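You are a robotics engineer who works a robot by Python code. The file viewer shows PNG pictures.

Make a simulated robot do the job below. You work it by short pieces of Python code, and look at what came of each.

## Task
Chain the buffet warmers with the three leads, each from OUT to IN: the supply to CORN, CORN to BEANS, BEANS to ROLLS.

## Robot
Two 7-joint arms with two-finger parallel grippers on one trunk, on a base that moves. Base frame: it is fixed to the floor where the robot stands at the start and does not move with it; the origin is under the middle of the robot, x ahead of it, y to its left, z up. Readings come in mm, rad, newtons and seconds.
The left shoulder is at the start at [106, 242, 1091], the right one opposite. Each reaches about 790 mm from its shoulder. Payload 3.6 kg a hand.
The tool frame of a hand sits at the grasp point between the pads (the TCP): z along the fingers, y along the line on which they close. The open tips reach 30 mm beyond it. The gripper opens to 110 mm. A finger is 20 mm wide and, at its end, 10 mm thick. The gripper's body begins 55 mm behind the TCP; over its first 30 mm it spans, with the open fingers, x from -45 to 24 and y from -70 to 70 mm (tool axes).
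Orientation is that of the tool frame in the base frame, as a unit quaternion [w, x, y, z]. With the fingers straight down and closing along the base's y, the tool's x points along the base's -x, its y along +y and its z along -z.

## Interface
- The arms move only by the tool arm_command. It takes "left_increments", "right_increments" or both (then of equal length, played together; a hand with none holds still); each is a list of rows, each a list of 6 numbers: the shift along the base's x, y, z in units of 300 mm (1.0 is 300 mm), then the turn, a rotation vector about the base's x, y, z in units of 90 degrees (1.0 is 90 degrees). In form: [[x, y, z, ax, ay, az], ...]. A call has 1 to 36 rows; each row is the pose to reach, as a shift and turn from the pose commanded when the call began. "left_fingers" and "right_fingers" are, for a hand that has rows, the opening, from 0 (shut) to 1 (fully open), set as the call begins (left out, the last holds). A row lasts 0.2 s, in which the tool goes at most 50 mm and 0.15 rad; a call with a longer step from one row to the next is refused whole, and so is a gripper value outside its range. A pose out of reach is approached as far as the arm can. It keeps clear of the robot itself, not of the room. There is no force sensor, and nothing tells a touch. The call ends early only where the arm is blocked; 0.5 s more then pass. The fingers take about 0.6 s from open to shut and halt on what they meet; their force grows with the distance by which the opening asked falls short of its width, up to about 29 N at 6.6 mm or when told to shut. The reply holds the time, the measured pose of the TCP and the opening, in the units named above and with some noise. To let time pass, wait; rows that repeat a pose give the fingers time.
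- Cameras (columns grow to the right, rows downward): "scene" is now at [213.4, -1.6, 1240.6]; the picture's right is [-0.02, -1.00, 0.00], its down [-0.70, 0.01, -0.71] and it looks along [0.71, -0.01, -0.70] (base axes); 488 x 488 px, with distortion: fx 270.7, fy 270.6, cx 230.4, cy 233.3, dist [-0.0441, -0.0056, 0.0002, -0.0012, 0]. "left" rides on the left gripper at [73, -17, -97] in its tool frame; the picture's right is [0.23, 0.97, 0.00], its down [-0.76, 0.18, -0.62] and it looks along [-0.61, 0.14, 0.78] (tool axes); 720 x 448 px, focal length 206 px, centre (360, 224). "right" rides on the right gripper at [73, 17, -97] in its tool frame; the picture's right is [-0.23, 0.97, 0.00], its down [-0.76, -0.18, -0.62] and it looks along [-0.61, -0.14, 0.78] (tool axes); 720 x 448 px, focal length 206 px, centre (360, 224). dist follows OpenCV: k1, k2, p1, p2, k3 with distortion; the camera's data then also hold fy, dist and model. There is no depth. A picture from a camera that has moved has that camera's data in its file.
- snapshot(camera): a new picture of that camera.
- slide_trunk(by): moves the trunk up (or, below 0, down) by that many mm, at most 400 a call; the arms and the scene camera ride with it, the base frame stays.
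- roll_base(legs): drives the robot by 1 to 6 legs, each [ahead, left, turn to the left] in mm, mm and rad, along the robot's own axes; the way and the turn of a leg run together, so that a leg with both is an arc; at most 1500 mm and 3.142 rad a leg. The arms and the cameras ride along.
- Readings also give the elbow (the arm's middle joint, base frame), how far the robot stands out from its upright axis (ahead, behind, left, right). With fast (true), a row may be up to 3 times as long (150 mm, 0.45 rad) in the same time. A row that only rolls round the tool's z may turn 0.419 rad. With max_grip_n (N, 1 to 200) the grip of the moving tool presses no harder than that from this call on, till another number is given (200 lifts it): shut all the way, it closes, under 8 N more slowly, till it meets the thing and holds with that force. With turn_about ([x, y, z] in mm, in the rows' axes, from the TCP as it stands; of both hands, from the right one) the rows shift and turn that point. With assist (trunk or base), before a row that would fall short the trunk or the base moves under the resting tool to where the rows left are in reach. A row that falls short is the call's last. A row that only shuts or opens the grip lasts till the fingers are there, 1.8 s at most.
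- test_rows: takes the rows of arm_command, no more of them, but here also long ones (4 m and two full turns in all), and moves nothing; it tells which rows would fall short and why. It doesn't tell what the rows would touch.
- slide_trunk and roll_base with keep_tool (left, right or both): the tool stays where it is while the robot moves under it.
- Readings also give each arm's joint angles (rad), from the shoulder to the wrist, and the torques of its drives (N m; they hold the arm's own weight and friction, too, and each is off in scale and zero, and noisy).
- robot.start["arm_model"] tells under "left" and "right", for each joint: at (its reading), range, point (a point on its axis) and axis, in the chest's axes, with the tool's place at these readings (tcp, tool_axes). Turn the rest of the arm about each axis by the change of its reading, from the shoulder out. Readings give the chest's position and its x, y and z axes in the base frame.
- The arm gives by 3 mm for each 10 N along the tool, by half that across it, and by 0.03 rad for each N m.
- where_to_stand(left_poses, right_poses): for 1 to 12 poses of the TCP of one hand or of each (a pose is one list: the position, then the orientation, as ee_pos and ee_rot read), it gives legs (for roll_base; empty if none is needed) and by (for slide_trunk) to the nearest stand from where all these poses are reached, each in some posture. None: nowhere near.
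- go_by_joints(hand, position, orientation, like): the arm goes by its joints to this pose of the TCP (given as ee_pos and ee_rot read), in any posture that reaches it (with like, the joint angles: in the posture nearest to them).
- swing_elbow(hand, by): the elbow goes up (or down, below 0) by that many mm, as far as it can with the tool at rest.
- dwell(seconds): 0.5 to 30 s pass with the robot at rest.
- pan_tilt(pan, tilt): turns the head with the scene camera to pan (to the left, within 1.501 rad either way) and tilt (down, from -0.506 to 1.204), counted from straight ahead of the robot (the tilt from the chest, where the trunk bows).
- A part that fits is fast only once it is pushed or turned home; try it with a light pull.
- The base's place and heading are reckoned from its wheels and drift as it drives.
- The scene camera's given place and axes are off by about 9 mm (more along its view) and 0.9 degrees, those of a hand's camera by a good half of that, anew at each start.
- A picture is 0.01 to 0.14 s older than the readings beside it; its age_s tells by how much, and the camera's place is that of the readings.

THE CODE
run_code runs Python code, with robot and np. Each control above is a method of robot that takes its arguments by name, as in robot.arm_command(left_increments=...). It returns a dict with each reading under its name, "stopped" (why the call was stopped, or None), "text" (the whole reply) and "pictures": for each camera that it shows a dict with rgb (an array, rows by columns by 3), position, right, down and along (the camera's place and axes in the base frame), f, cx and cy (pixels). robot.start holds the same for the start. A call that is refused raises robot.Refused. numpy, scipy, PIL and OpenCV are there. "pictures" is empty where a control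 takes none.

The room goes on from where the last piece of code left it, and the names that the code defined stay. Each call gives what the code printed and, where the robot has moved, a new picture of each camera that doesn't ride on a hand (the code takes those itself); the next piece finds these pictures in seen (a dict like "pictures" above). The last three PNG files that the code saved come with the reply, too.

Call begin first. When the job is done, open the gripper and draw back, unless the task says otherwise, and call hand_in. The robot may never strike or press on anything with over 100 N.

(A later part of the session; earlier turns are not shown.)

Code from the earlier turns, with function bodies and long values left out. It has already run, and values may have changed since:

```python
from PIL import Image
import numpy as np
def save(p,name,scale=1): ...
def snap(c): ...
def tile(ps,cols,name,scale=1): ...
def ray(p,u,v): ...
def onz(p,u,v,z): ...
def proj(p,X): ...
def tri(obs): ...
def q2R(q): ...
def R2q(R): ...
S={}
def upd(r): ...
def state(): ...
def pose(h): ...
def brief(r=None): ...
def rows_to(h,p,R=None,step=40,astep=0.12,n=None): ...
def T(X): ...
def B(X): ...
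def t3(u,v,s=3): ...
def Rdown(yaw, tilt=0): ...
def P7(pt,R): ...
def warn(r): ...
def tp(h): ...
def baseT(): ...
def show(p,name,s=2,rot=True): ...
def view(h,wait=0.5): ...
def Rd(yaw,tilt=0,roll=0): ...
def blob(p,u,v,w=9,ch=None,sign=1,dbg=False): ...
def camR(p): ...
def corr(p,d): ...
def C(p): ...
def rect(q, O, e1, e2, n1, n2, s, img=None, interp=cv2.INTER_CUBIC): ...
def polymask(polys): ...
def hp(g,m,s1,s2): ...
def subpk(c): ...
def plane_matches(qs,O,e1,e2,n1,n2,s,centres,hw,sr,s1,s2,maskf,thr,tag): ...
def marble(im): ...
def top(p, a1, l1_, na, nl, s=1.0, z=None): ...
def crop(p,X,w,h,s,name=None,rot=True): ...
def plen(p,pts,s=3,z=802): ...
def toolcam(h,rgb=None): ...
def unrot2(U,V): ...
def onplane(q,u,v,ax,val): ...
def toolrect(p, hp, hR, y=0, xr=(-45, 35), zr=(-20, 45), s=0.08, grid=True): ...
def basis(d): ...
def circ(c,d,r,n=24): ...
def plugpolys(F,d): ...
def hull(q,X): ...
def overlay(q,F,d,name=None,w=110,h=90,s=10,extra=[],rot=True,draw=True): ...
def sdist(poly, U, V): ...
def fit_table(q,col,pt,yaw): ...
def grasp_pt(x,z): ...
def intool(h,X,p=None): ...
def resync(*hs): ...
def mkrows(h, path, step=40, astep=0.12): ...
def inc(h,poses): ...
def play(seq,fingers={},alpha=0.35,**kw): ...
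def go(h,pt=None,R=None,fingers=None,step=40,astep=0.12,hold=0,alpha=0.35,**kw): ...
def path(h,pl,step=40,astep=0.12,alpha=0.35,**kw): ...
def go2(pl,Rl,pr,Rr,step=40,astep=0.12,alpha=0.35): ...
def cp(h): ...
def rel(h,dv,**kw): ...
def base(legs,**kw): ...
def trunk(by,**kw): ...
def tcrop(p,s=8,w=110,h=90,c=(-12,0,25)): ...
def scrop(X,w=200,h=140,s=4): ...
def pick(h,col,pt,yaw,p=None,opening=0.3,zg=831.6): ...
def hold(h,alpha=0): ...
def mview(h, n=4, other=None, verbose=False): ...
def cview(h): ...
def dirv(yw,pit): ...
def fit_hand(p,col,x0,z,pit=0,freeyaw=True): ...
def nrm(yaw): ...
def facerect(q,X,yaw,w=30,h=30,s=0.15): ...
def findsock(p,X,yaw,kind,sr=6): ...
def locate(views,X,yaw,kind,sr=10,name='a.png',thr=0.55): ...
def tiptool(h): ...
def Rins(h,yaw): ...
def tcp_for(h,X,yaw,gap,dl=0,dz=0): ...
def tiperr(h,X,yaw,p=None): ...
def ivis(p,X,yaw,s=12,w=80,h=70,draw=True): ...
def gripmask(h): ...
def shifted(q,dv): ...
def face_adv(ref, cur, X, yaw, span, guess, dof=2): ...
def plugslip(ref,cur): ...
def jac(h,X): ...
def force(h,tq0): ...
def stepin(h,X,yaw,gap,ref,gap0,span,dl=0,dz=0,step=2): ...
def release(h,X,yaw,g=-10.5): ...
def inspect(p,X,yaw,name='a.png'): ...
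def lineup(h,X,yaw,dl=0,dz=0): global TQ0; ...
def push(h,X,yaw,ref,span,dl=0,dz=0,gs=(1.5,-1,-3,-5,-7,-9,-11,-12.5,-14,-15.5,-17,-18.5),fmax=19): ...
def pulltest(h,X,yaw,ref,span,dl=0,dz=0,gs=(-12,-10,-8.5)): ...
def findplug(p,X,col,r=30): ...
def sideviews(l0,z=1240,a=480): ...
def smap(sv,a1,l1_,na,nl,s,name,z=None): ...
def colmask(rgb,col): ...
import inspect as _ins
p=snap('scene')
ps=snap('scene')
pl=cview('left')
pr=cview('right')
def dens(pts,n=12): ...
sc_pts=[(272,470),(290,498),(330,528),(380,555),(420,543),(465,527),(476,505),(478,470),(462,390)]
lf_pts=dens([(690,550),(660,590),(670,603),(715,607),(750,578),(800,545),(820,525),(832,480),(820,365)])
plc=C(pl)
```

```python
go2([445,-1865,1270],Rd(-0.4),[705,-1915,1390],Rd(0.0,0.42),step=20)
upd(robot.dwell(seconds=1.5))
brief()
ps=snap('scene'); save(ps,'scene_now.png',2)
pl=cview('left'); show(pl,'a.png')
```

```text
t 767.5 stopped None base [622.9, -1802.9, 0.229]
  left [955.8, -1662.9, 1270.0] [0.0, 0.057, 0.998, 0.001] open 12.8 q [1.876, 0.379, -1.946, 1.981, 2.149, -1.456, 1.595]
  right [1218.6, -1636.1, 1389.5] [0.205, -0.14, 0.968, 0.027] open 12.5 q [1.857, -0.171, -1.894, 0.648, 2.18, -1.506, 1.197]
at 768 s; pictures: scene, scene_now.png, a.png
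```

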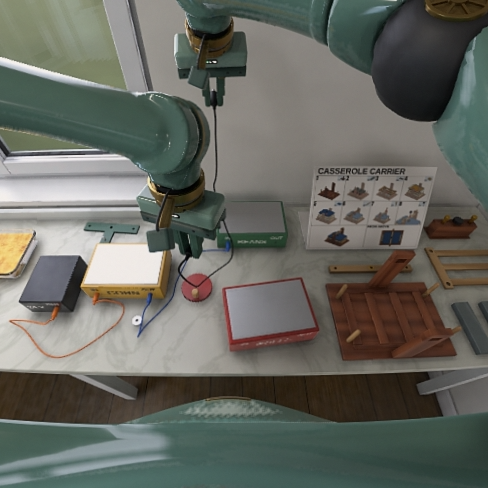

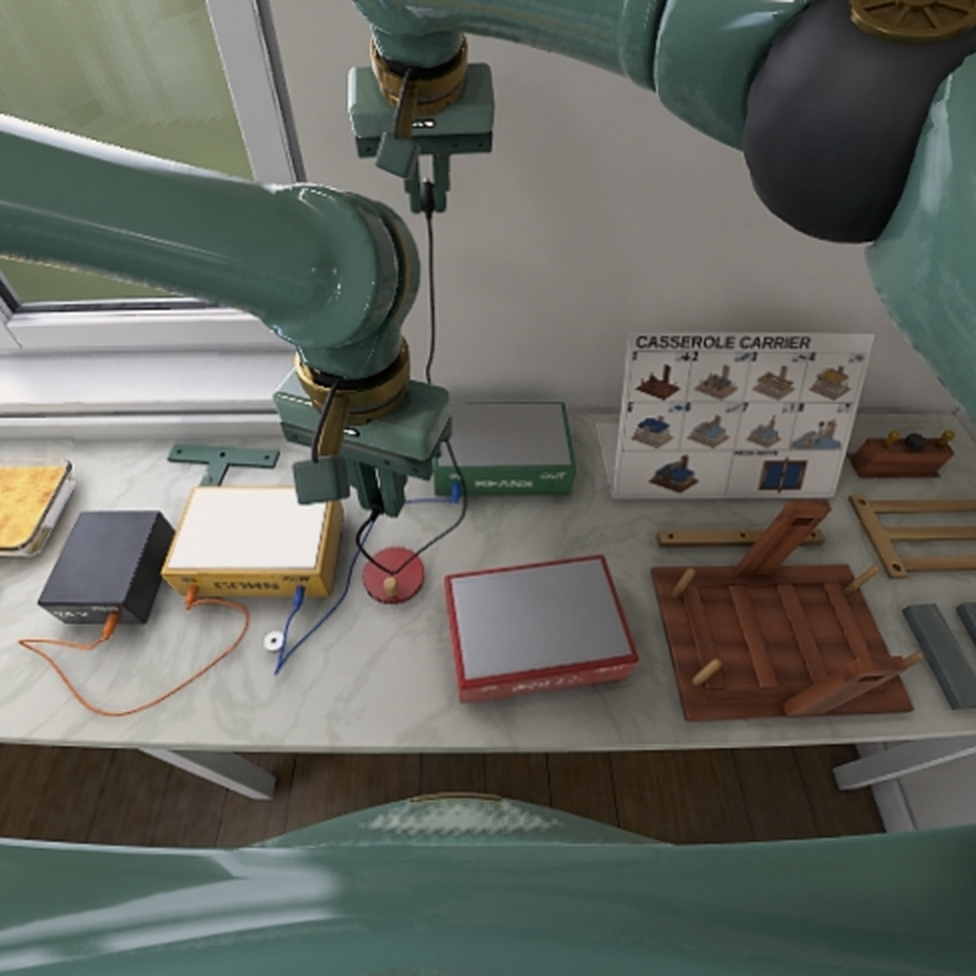

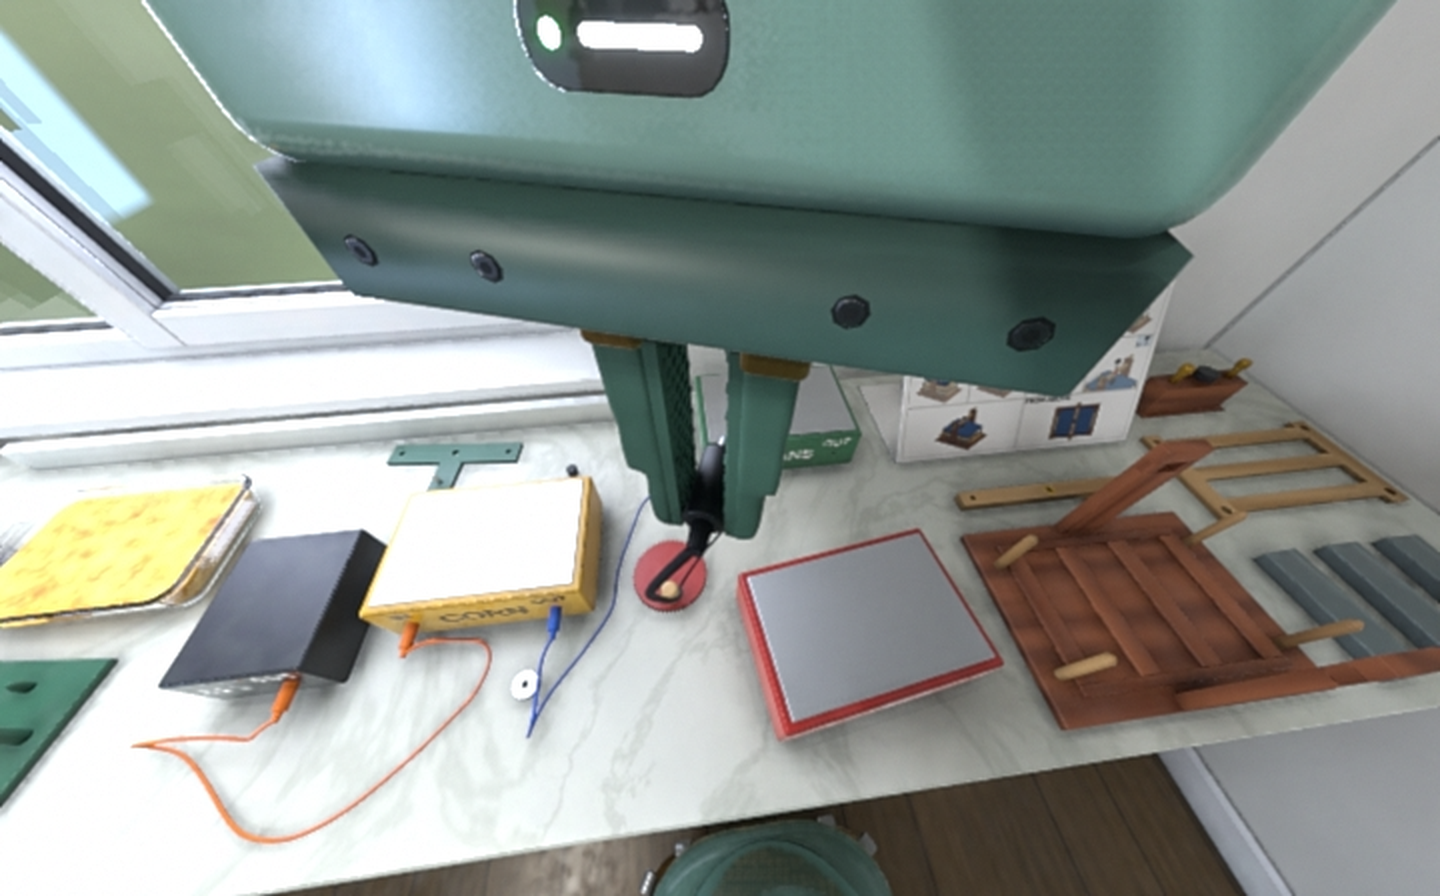

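```python
go2([445,-1915,1255],Rd(-0.4),[725,-1955,1375],Rd(0.0,0.42),step=12)
upd(robot.dwell(seconds=1.5))
brief()
ps=snap('scene'); 
pl=cview('left')
Image.fromarray(ps['rgb'][180:340,140:330]).resize((950,800),Image.LANCZOS).save('a.png')
Image.fromarray(pl['rgb']).rotate(180).crop((270,200,450,360)).resize((900,800),Image.LANCZOS).save('b.png')
```

```text
t 770.9 stopped None base [622.9, -1802.9, 0.229]
  left [968.8, -1711.6, 1255.9] [0.0, 0.057, 0.998, 0.001] open 12.8 q [1.831, 0.213, -1.937, 1.848, 2.145, -1.435, 1.627]
  right [1247.5, -1670.1, 1374.6] [0.205, -0.14, 0.968, 0.027] open 12.5 q [1.812, -0.106, -1.88, 0.625, 2.138, -1.471, 1.105]
at 771 s; pictures: scene, a.png, b.png
```

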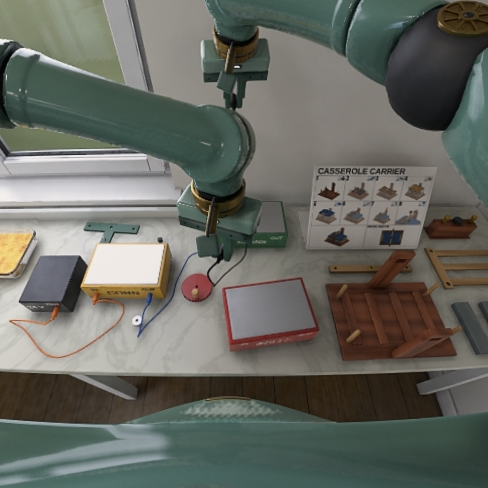

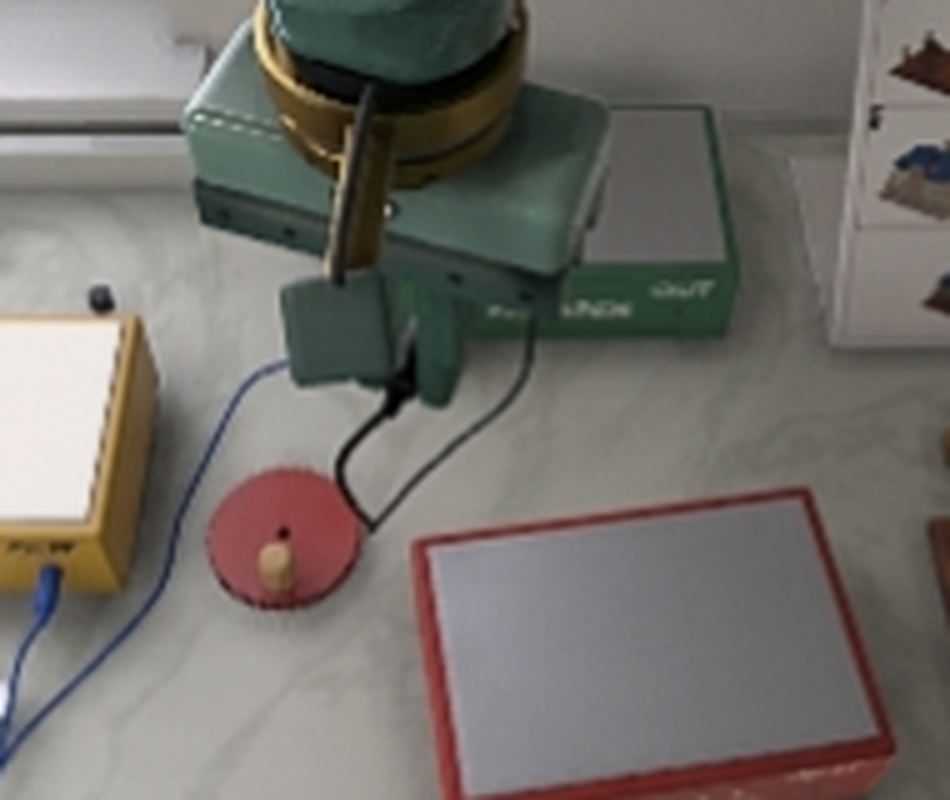

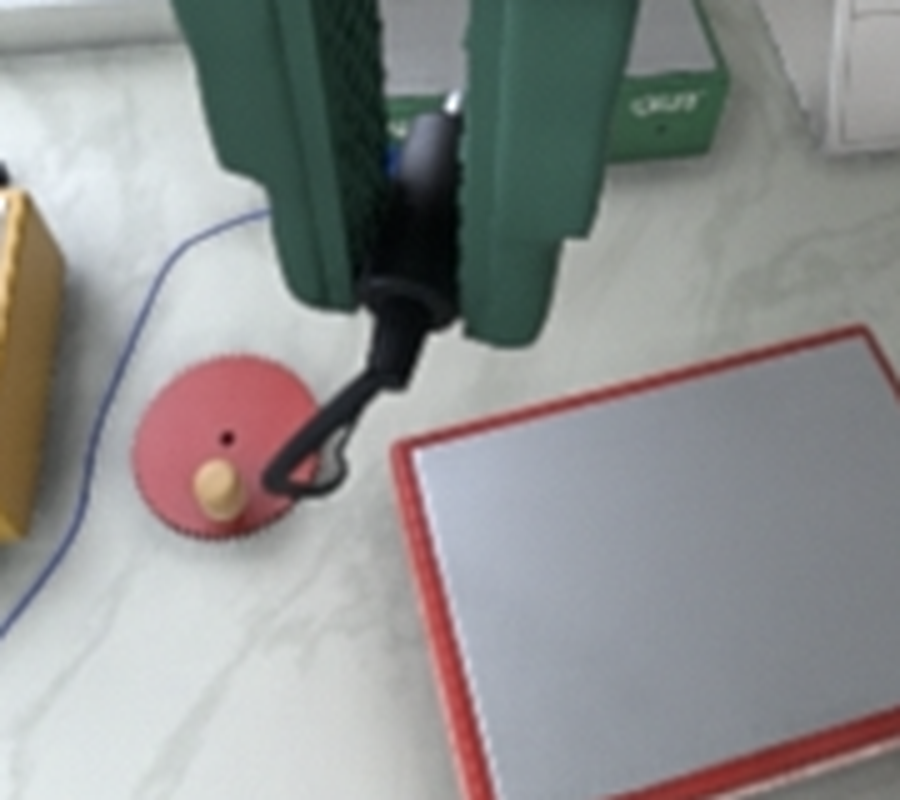

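```python
X,e=tri([(ps,214.2,285.6),(C(pl),719-336.6,447-295.6)]);print(T(X),e)
trunk(-110)
brief()
ps=snap('scene'); 
pl=cview('left')
Image.fromarray(ps['rgb'][170:370,120:350]).resize((920,800),Image.LANCZOS).save('a.png')
Image.fromarray(pl['rgb']).rotate(180).crop((230,170,490,400)).resize((1040,920),Image.LANCZOS).save('b.png')
```

```text
[  489.27 -1890.69  1033.06] [1.1, 1.1]
chest [   98.64 -1906.19  1363.1 ]
t 773.9 stopped None base [622.9, -1802.9, 0.229]
  left [968.2, -1709.1, 1144.8] [0.0, 0.057, 0.998, 0.001] open 12.8 q [1.934, 0.194, -2.0, 1.888, 2.162, -1.344, 1.613]
  right [1248.3, -1670.3, 1265.7] [0.204, -0.141, 0.968, 0.028] open 12.5 q [1.613, -0.065, -1.194, 0.745, 1.592, -1.824, 1.264]
at 774 s; pictures: scene, a.png, b.png
```

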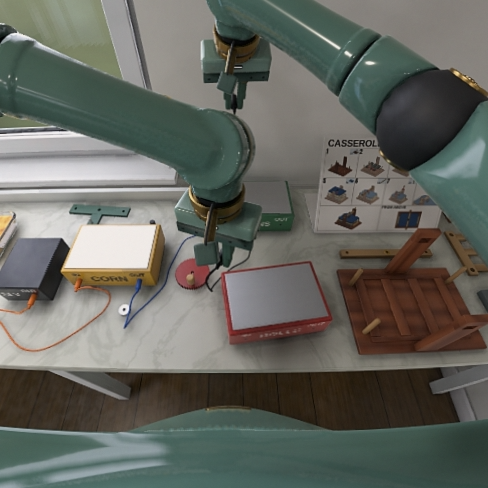

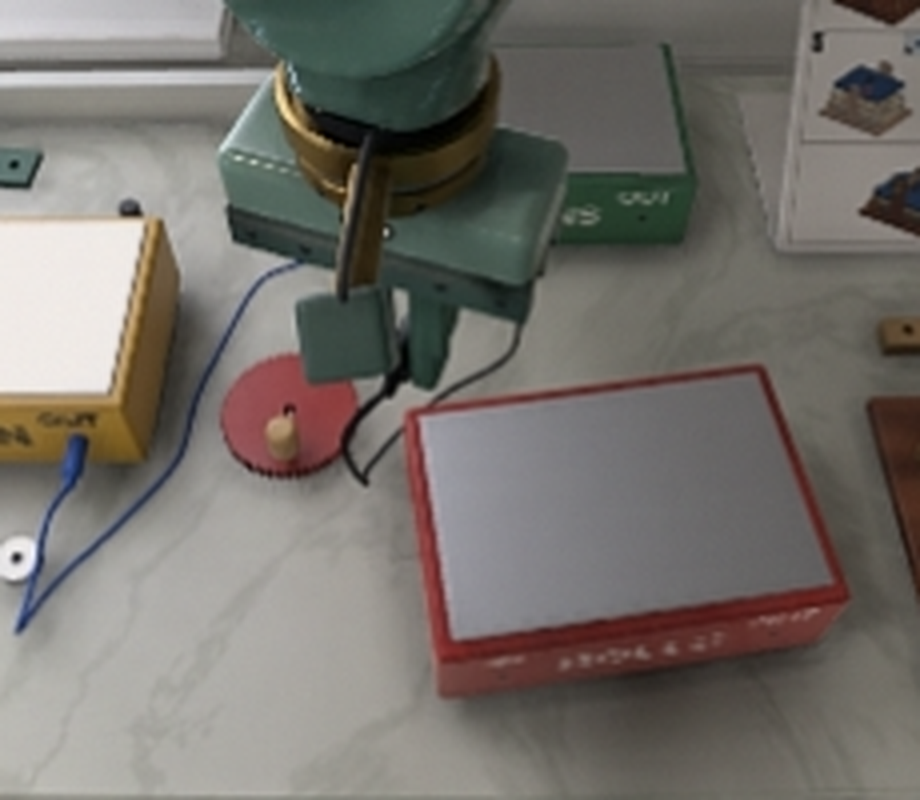

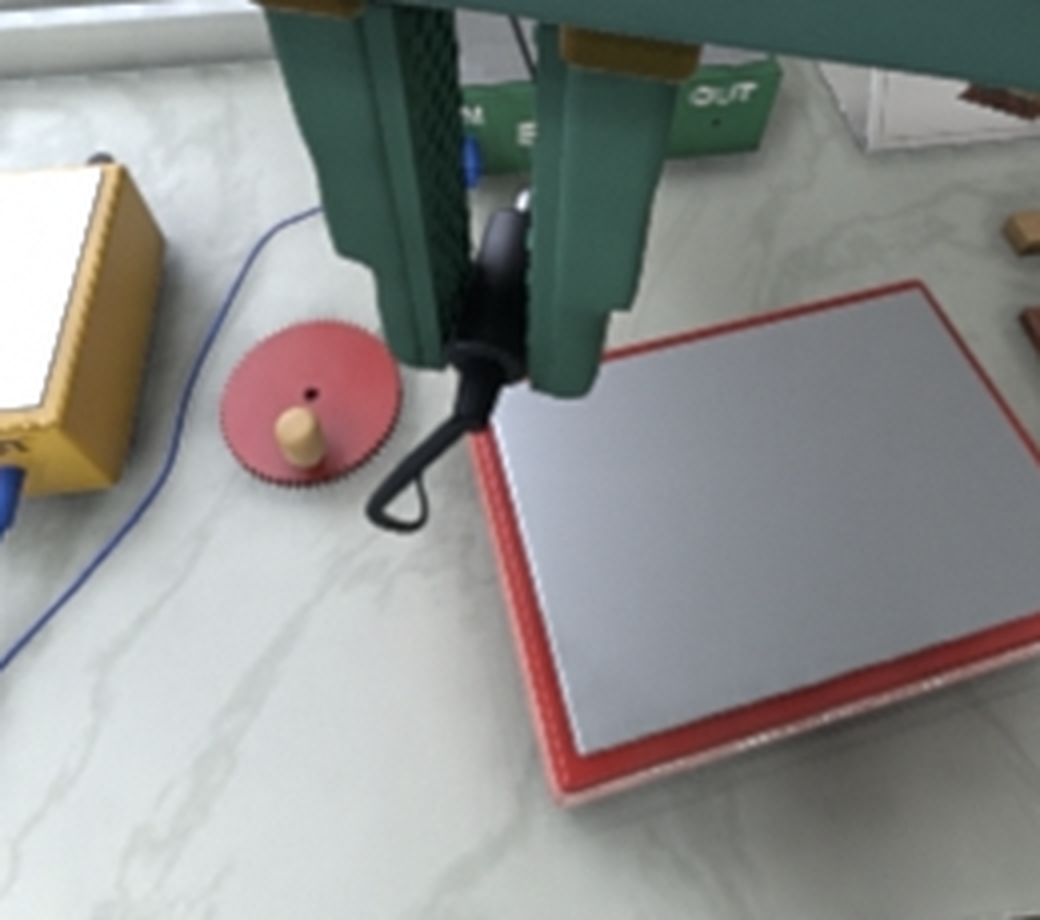

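```python
def elb():
    print({h:T(np.array(S[[k for k in S if h in k and 'elbow' in k][0]])).round(0).tolist() for h in ('left','right')}, 'chest',T(np.array(S['chest position'])).round(0))
elb()
go2([445,-1885,1085],Rd(-0.4),[735,-1975,1195],Rd(0.0,0.42),step=12)
elb()
go2([440,-1840,1040],Rd(-0.4),[725,-2060,1130],Rd(0.0,0.42),step=12)
elb();brief()
ps=snap('scene'); 
pl=cview('left');pr=cview('right')
Image.fromarray(ps['rgb'][170:370,120:350]).resize((920,800),Image.LANCZOS).save('a.png')
show(pl,'b.png');show(pr,'c.png')
```

```text
{'left': [431.0, -1649.0, 1450.0], 'right': [419.0, -2121.0, 1374.0]} chest [   99. -1906.  1363.]
{'left': [440.0, -1632.0, 1414.0], 'right': [418.0, -2135.0, 1332.0]} chest [  101. -1907.  1363.]
{'left': [436.0, -1596.0, 1386.0], 'right': [403.0, -2216.0, 1290.0]} chest [  100. -1907.  1363.]
t 778.5 stopped None base [622.9, -1802.9, 0.229]
  left [944.1, -1641.7, 1039.3] [0.0, 0.057, 0.998, 0.001] open 12.8 q [1.737, 0.36, -2.168, 1.986, 1.782, -1.197, 1.607]
  right [1279.2, -1772.0, 1131.2] [0.209, -0.141, 0.967, 0.033] open 12.5 q [1.33, 0.251, -1.222, 1.035, 1.405, -1.581, 1.148]
at 779 s; pictures: scene, a.png, b.png, c.png
```

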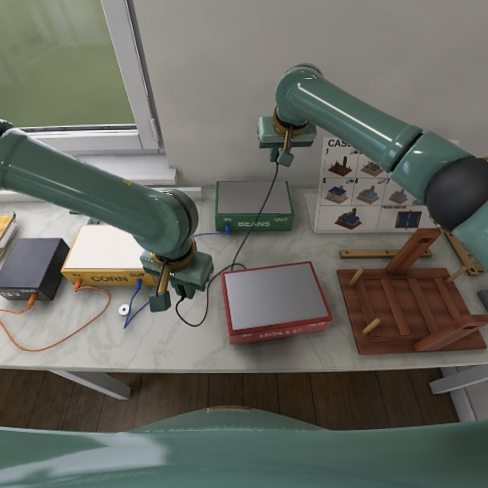

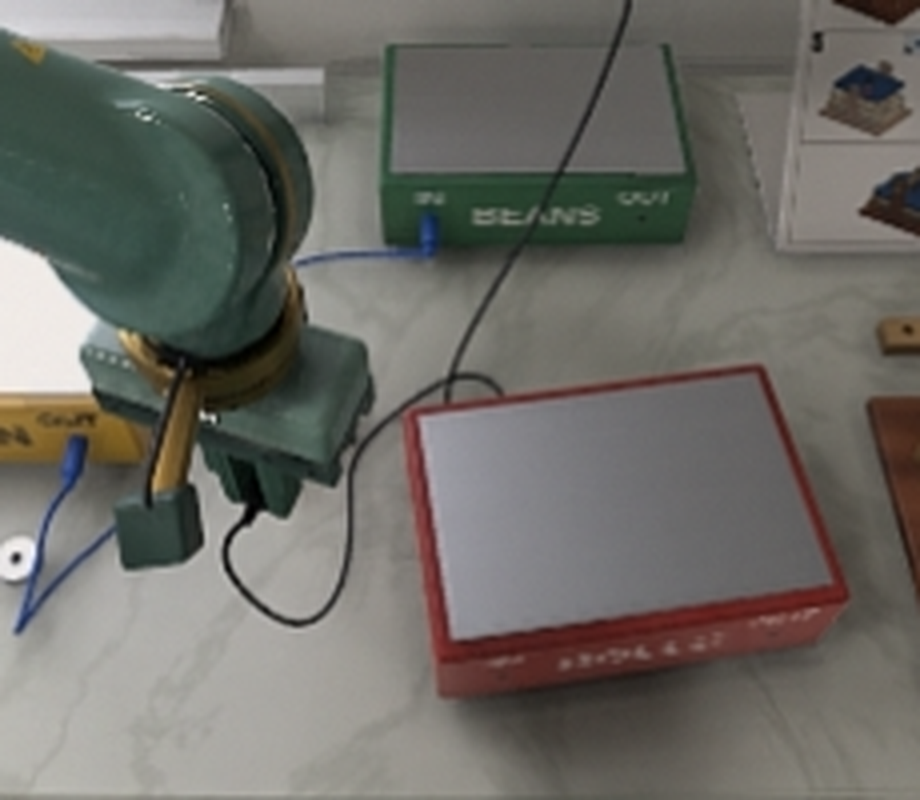

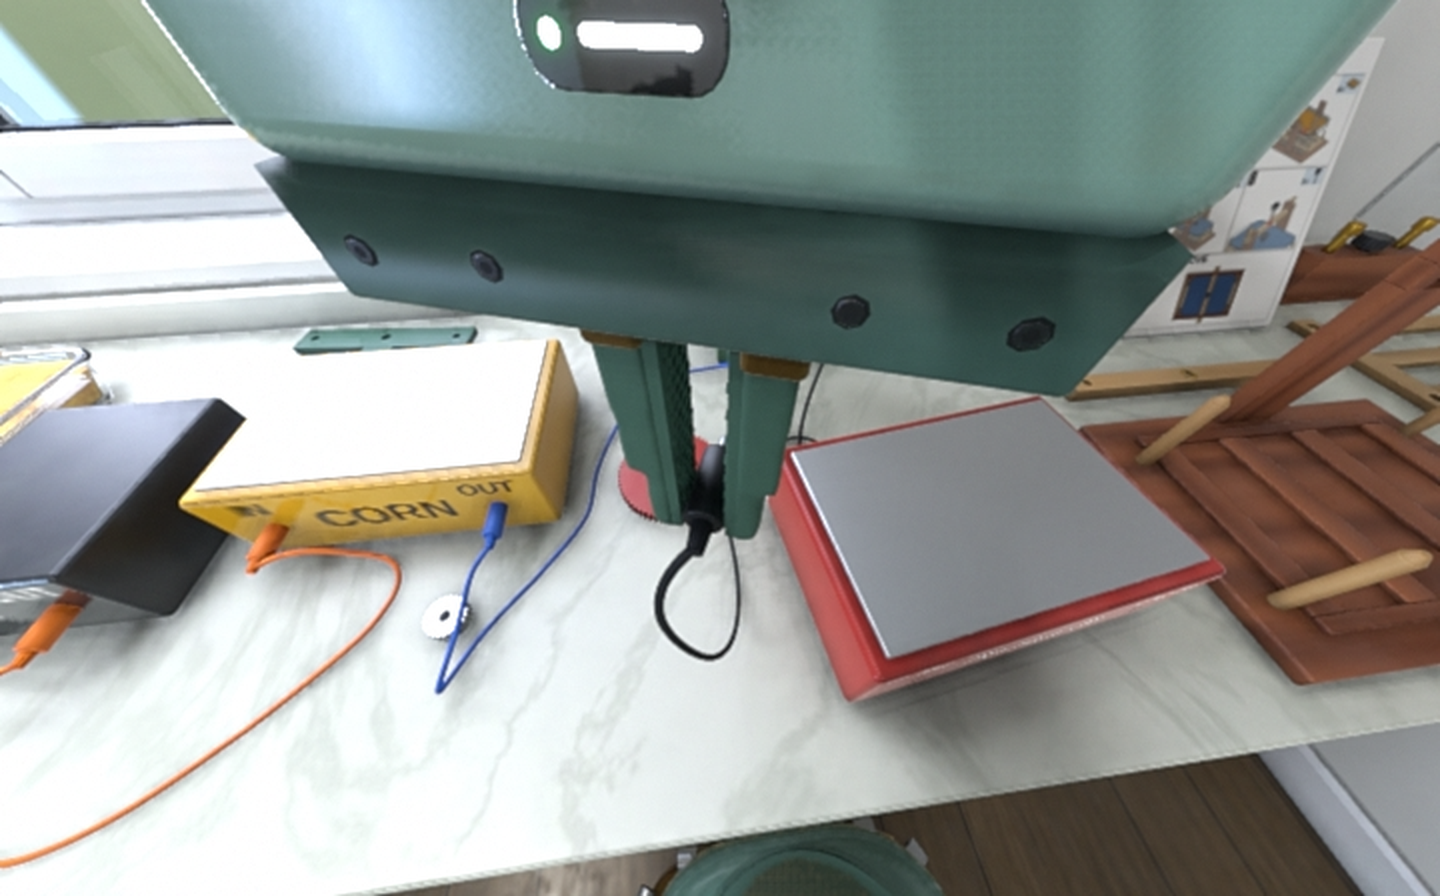

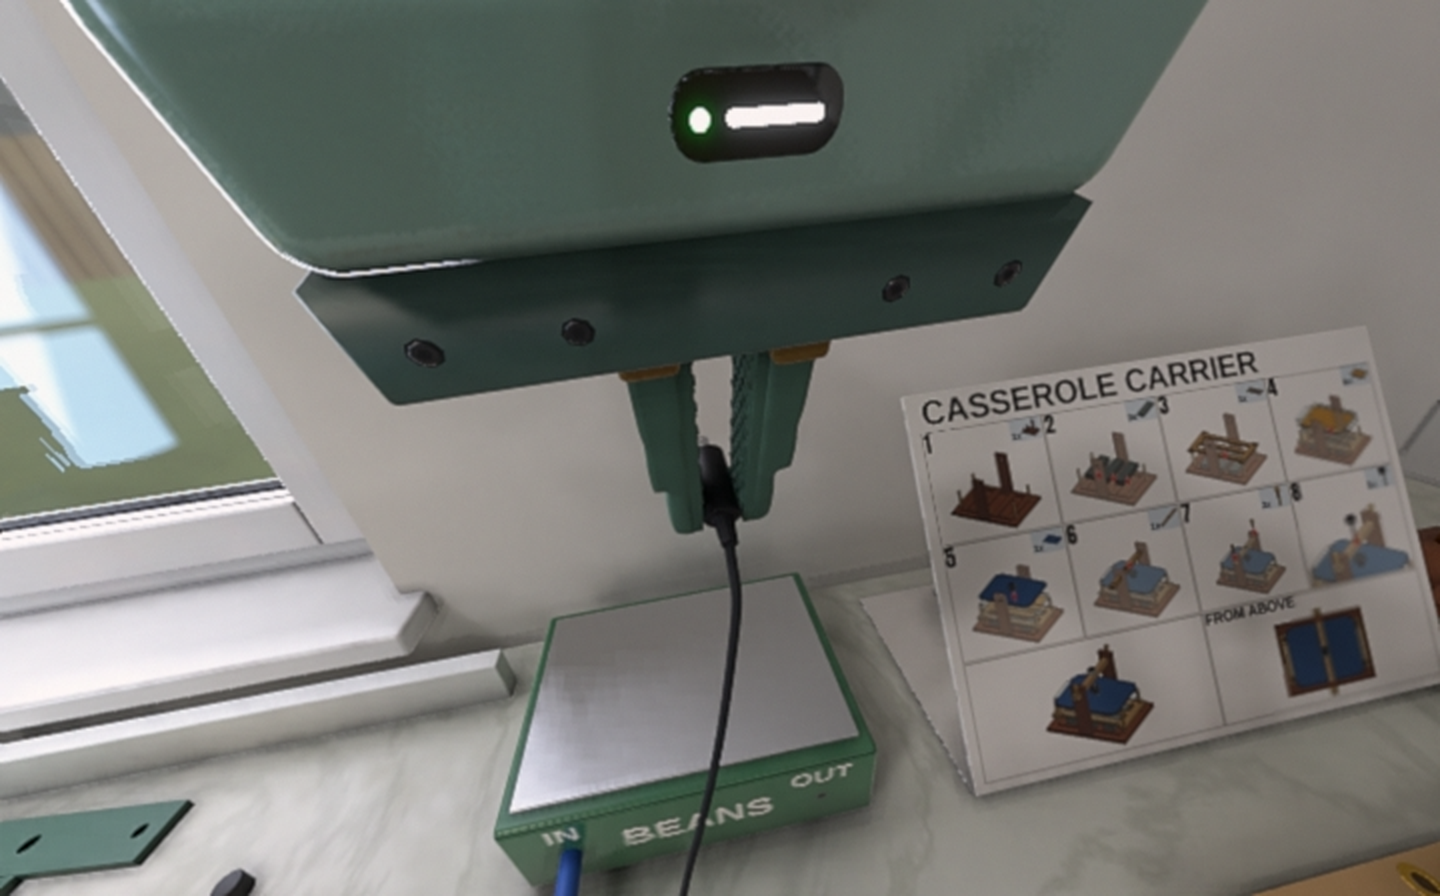

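```python
go2([435,-1810,1010],Rd(-0.4),[705,-2100,1060],Rd(0.0,0.3),step=12)
elb()
r=upd(robot.swing_elbow(hand='right',by=70));warn(r);resync();elb()
trunk(-120,keep_tool='both');elb();brief()
ps=snap('scene'); save(ps,'a.png',2)
```

```text
{'left': [429.0, -1574.0, 1366.0], 'right': [391.0, -2230.0, 1257.0]} chest [  100. -1907.  1363.]
{'left': [431.0, -1572.0, 1368.0], 'right': [408.0, -2232.0, 1327.0]} chest [  100. -1907.  1366.]
chest [  124.04 -1908.79  1243.7 ]
{'left': [432.0, -1556.0, 1332.0], 'right': [416.0, -2270.0, 1279.0]} chest [  124. -1909.  1244.]
t 785.8 stopped None base [622.9, -1802.9, 0.229]
  left [929.8, -1611.8, 1011.2] [0.0, 0.057, 0.998, 0.001] open 12.8 q [2.044, 0.515, -2.115, 2.236, 1.983, -1.297, 1.637]
  right [1270.8, -1813.3, 1059.4] [0.147, -0.14, 0.979, 0.024] open 12.5 q [1.822, 0.426, -1.838, 1.246, 1.963, -1.422, 1.199]
at 786 s; pictures: scene, a.png
```

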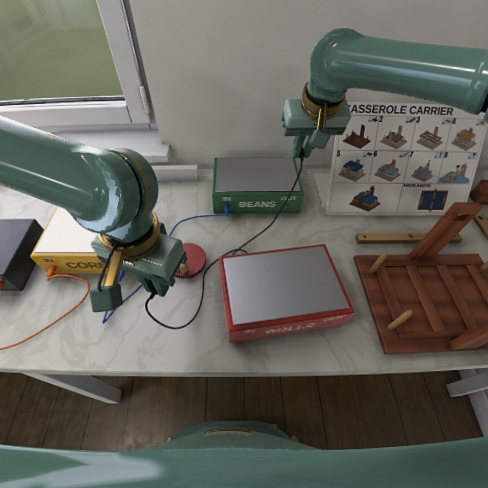

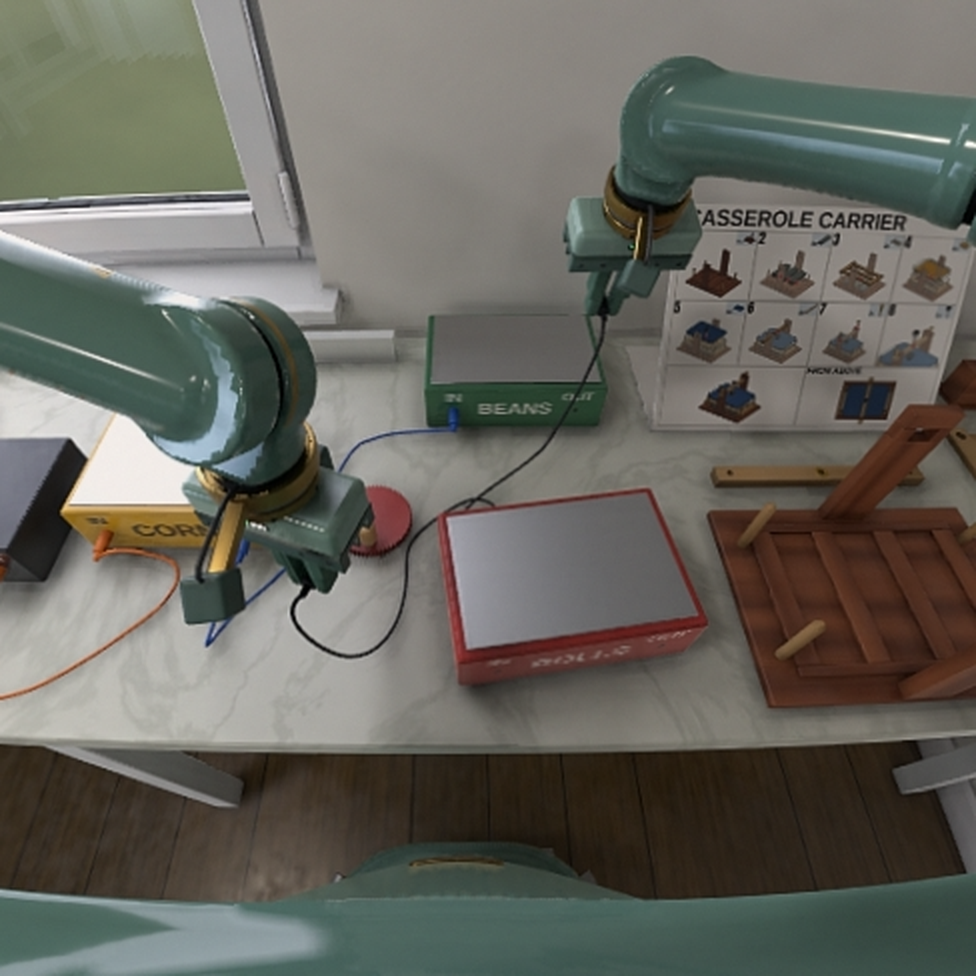

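```python
go2([435,-1800,975],Rd(-0.4),[680,-2130,980],Rd(-0.045,0.05),step=12)
elb()
trunk(-110,keep_tool='both');elb();brief()
ps=snap('scene'); save(ps,'b.png',2)
pr=cview('right');show(pr,'c.png')
```

```text
{'left': [436.0, -1546.0, 1303.0], 'right': [423.0, -2261.0, 1236.0]} chest [  124. -1909.  1244.]
chest [  158.06 -1910.8   1135.3 ]
{'left': [436.0, -1530.0, 1266.0], 'right': [435.0, -2298.0, 1190.0]} chest [  158. -1911.  1135.]
t 790.6 stopped None base [622.9, -1802.9, 0.229]
  left [925.2, -1604.3, 974.9] [0.0, 0.057, 0.998, 0.001] open 12.8 q [2.337, 0.593, -2.011, 2.377, 2.236, -1.396, 1.677]
  right [1255.3, -1848.9, 981.4] [0.028, -0.122, 0.992, -0.001] open 12.5 q [2.011, 0.517, -1.841, 1.337, 2.295, -1.733, 1.307]
at 791 s; pictures: scene, b.png, c.png
```

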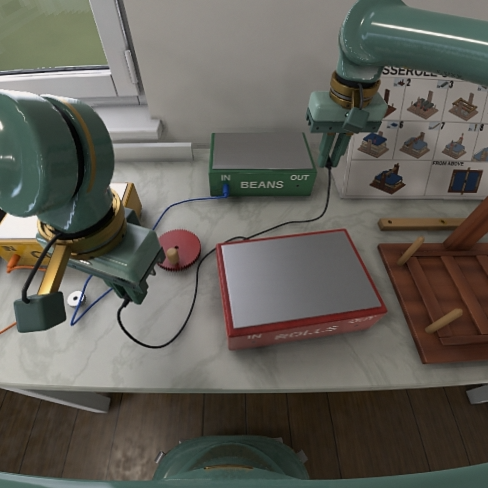

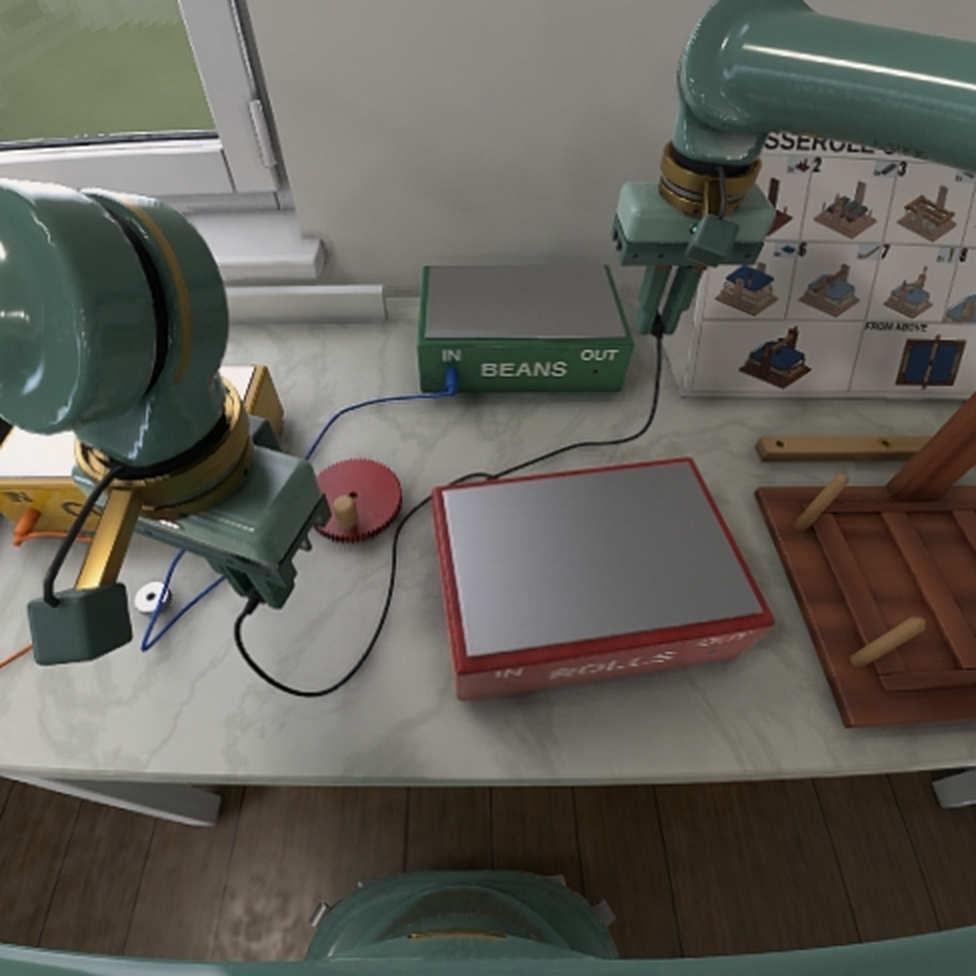

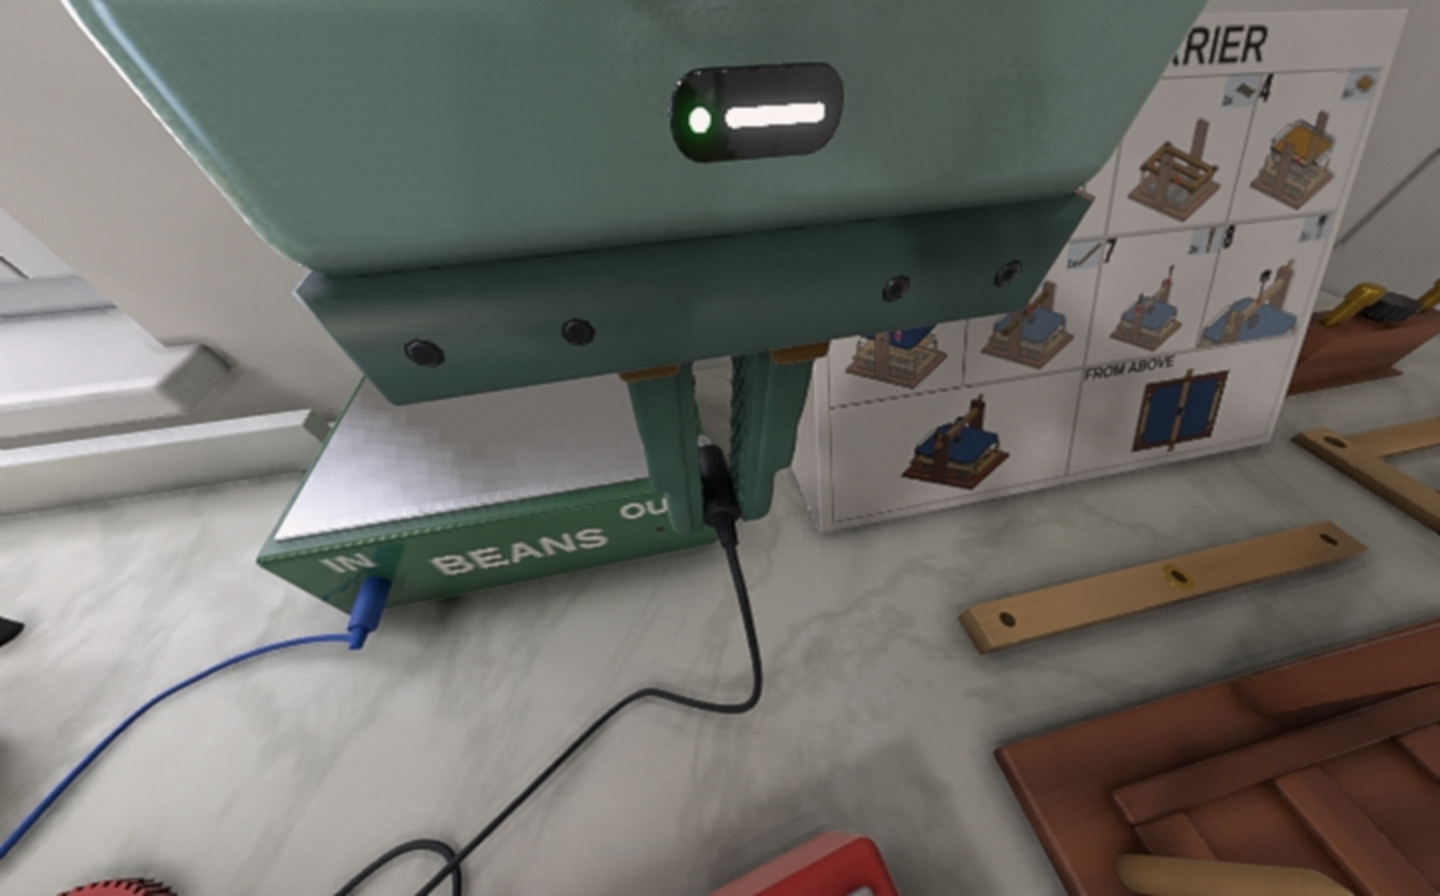

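```python
def rz(p,x,y,z): return T(onz(C(p),719-(x/2-0.25),447-(y/2-0.25),z))
s=rz(pr,660,529,840.15);print('sock',s,'card foot',rz(pr,820,531,800.2),'rolls corner',rz(pr,868,838,882), 'box foot',rz(pr,715,541,800.2),rz(pr,385,606,800.2))
yaw=-0.045
V=[]
for dv in ([-70,-42,85],[-60,-42,48],[-50,-34,27]):
    go('right',s+dv,Rd(yaw),step=10);V.append(cview('right'));elb()
X=locate(V,B(s),yaw,'disc',sr=14)
show(V[-1],'b.png')
```

```text
sock [  746.28 -2107.9    840.15] card foot [  735.98 -2225.     800.2 ] rolls corner [  580.81 -2155.46   882.  ] box foot [  749.64 -2145.67   800.2 ] [  763.18 -1918.36   800.2 ]
{'left': [436.0, -1530.0, 1266.0], 'right': [434.0, -2306.0, 1160.0]} chest [  158. -1911.  1135.]
{'left': [436.0, -1530.0, 1266.0], 'right': [444.0, -2298.0, 1134.0]} chest [  158. -1911.  1135.]
{'left': [436.0, -1530.0, 1266.0], 'right': [450.0, -2280.0, 1122.0]} chest [  158. -1911.  1135.]
scores [0.96, 0.96, 0.95] free [  742.44 -2108.19   844.32] with z prior [  746.15 -2107.63   840.17]
[[745.7, -2107.7], [746.1, -2107.8], [746.7, -2107.4]]
at 797 s; pictures: scene, a.png, b.png
```

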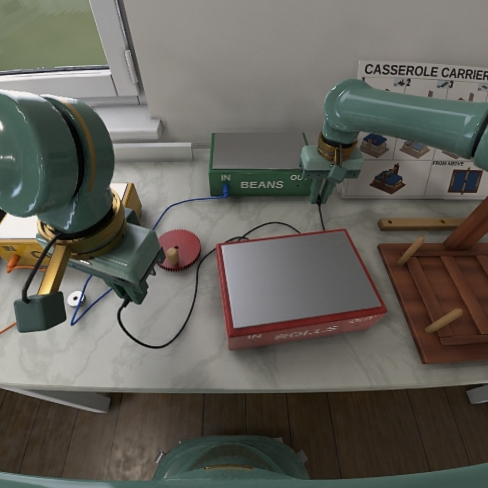

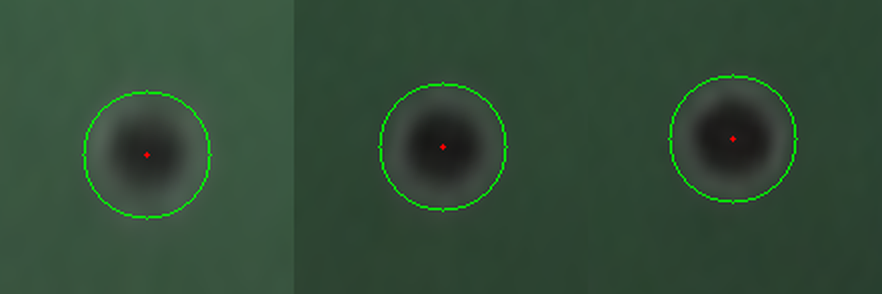

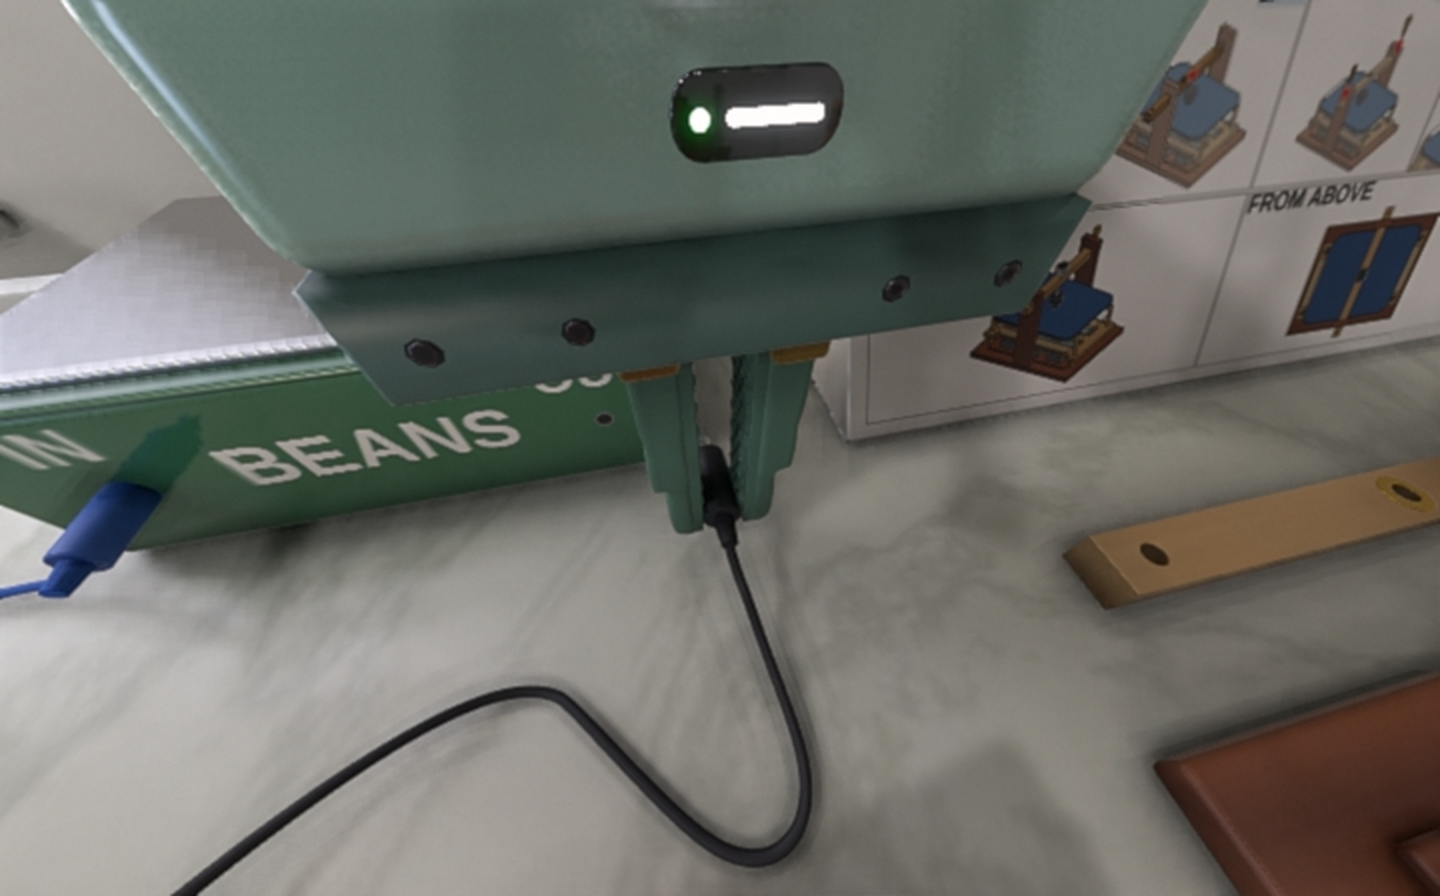

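```python
e1=rz(V[-1],135,550,800.2);e2=rz(V[-1],640,463,800.2);d=e2-e1;print(e1,e2,np.arctan2(d[0],-d[1]))
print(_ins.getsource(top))
ims=[top(C(v),790,-1900,80,270,4,z=800.2) for v in V]
print(type(ims[0]))
tile(ims,1,'a.png')
```

```text
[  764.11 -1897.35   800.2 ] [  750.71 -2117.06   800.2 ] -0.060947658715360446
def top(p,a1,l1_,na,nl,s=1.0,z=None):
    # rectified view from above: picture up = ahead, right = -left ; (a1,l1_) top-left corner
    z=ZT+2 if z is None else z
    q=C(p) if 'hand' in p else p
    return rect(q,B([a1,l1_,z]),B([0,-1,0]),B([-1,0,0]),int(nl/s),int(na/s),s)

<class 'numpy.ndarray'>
at 797 s; pictures: a.png
```

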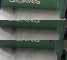

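```python
ims=[top(v,790,-1890,70,270,0.25,z=800.2) for v in V]
tile(ims,1,'a.png')
for im in ims:
    g=im[...,0].astype(float)   # red channel: box dark, table bright
    pts=[]
    for c in range(250,820,20):
        col=g[:,c-4:c+5].mean(1);dcol=np.convolve(col,[1,1,1,0,-1,-1,-1],'same');dcol[:60]=0;dcol[-40:]=0
        r=int(np.argmax(dcol));pts.append((-1890-c*0.25,790-r*0.25))
    pts=np.array(pts);k=np.polyfit(pts[:,0],pts[:,1],1);res=pts[:,1]-np.polyval(k,pts[:,0]);m=abs(res-np.median(res))<1.5;k=np.polyfit(pts[m,0],pts[m,1],1)
    print('yaw',-k[0],'a at sock',np.polyval(k,-2107.6),m.sum())
```

```text
yaw -0.05683823529411828 a at sock 750.5513014705881 16
yaw -0.046428571428572624 a at sock 751.8524999999997 7
yaw -0.042358313188289164 a at sock 752.8264114961056 18
at 797 s; pictures: a.png
```

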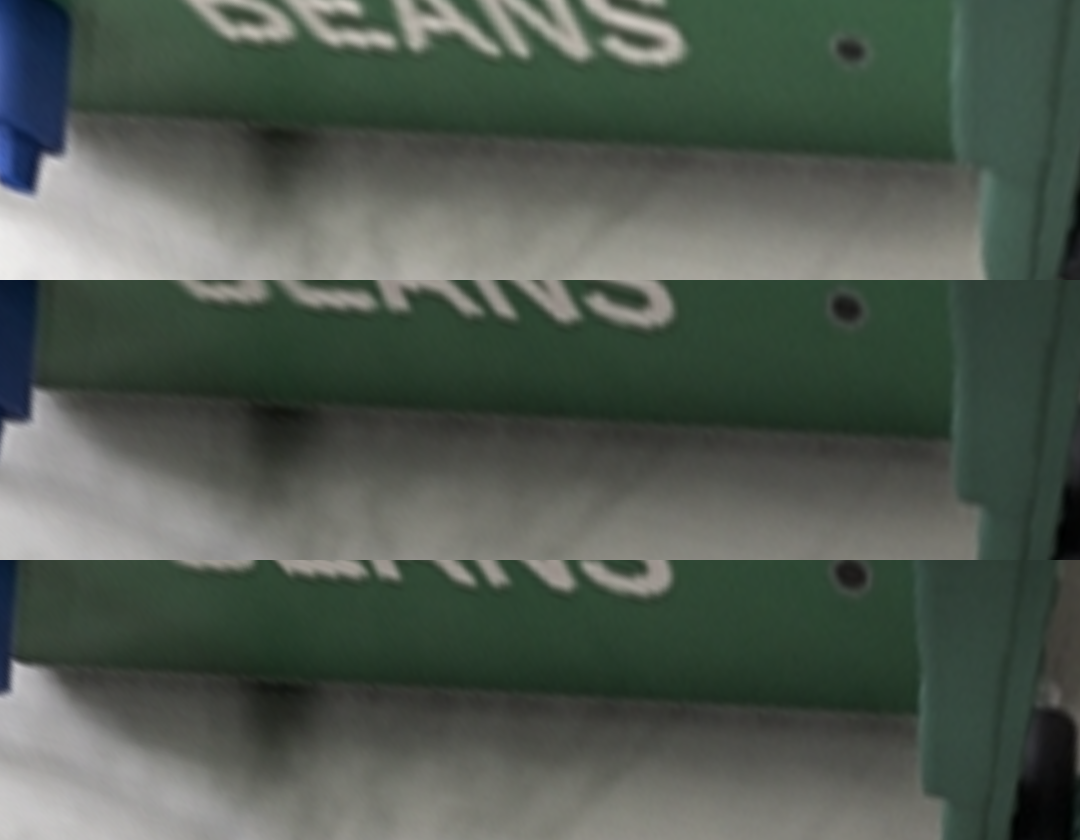

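```python
yaw=-0.053
ref=lineup('right',X,yaw);elb();brief()
```

```text
22 [-23.24  -1.52  -0.49]
10 [-10.6    0.1   -0.56]
5 [-4.84 -0.1   0.56]
{'left': [436.0, -1530.0, 1266.0], 'right': [464.0, -2243.0, 1115.0]} chest [  158. -1911.  1135.]
t 800.9 stopped None base [622.9, -1802.9, 0.229]
  left [926.6, -1603.1, 974.8] [0.0, 0.057, 0.998, 0.001] open 12.8 q [2.337, 0.593, -2.011, 2.377, 2.236, -1.396, 1.677]
  right [1279.7, -1817.8, 865.9] [-0.001, -0.116, 0.993, 0.001] open 12.5 q [1.74, 0.323, -1.806, 0.986, 2.168, -1.613, 1.134]
at 801 s; pictures: scene, a.png, b.png
```

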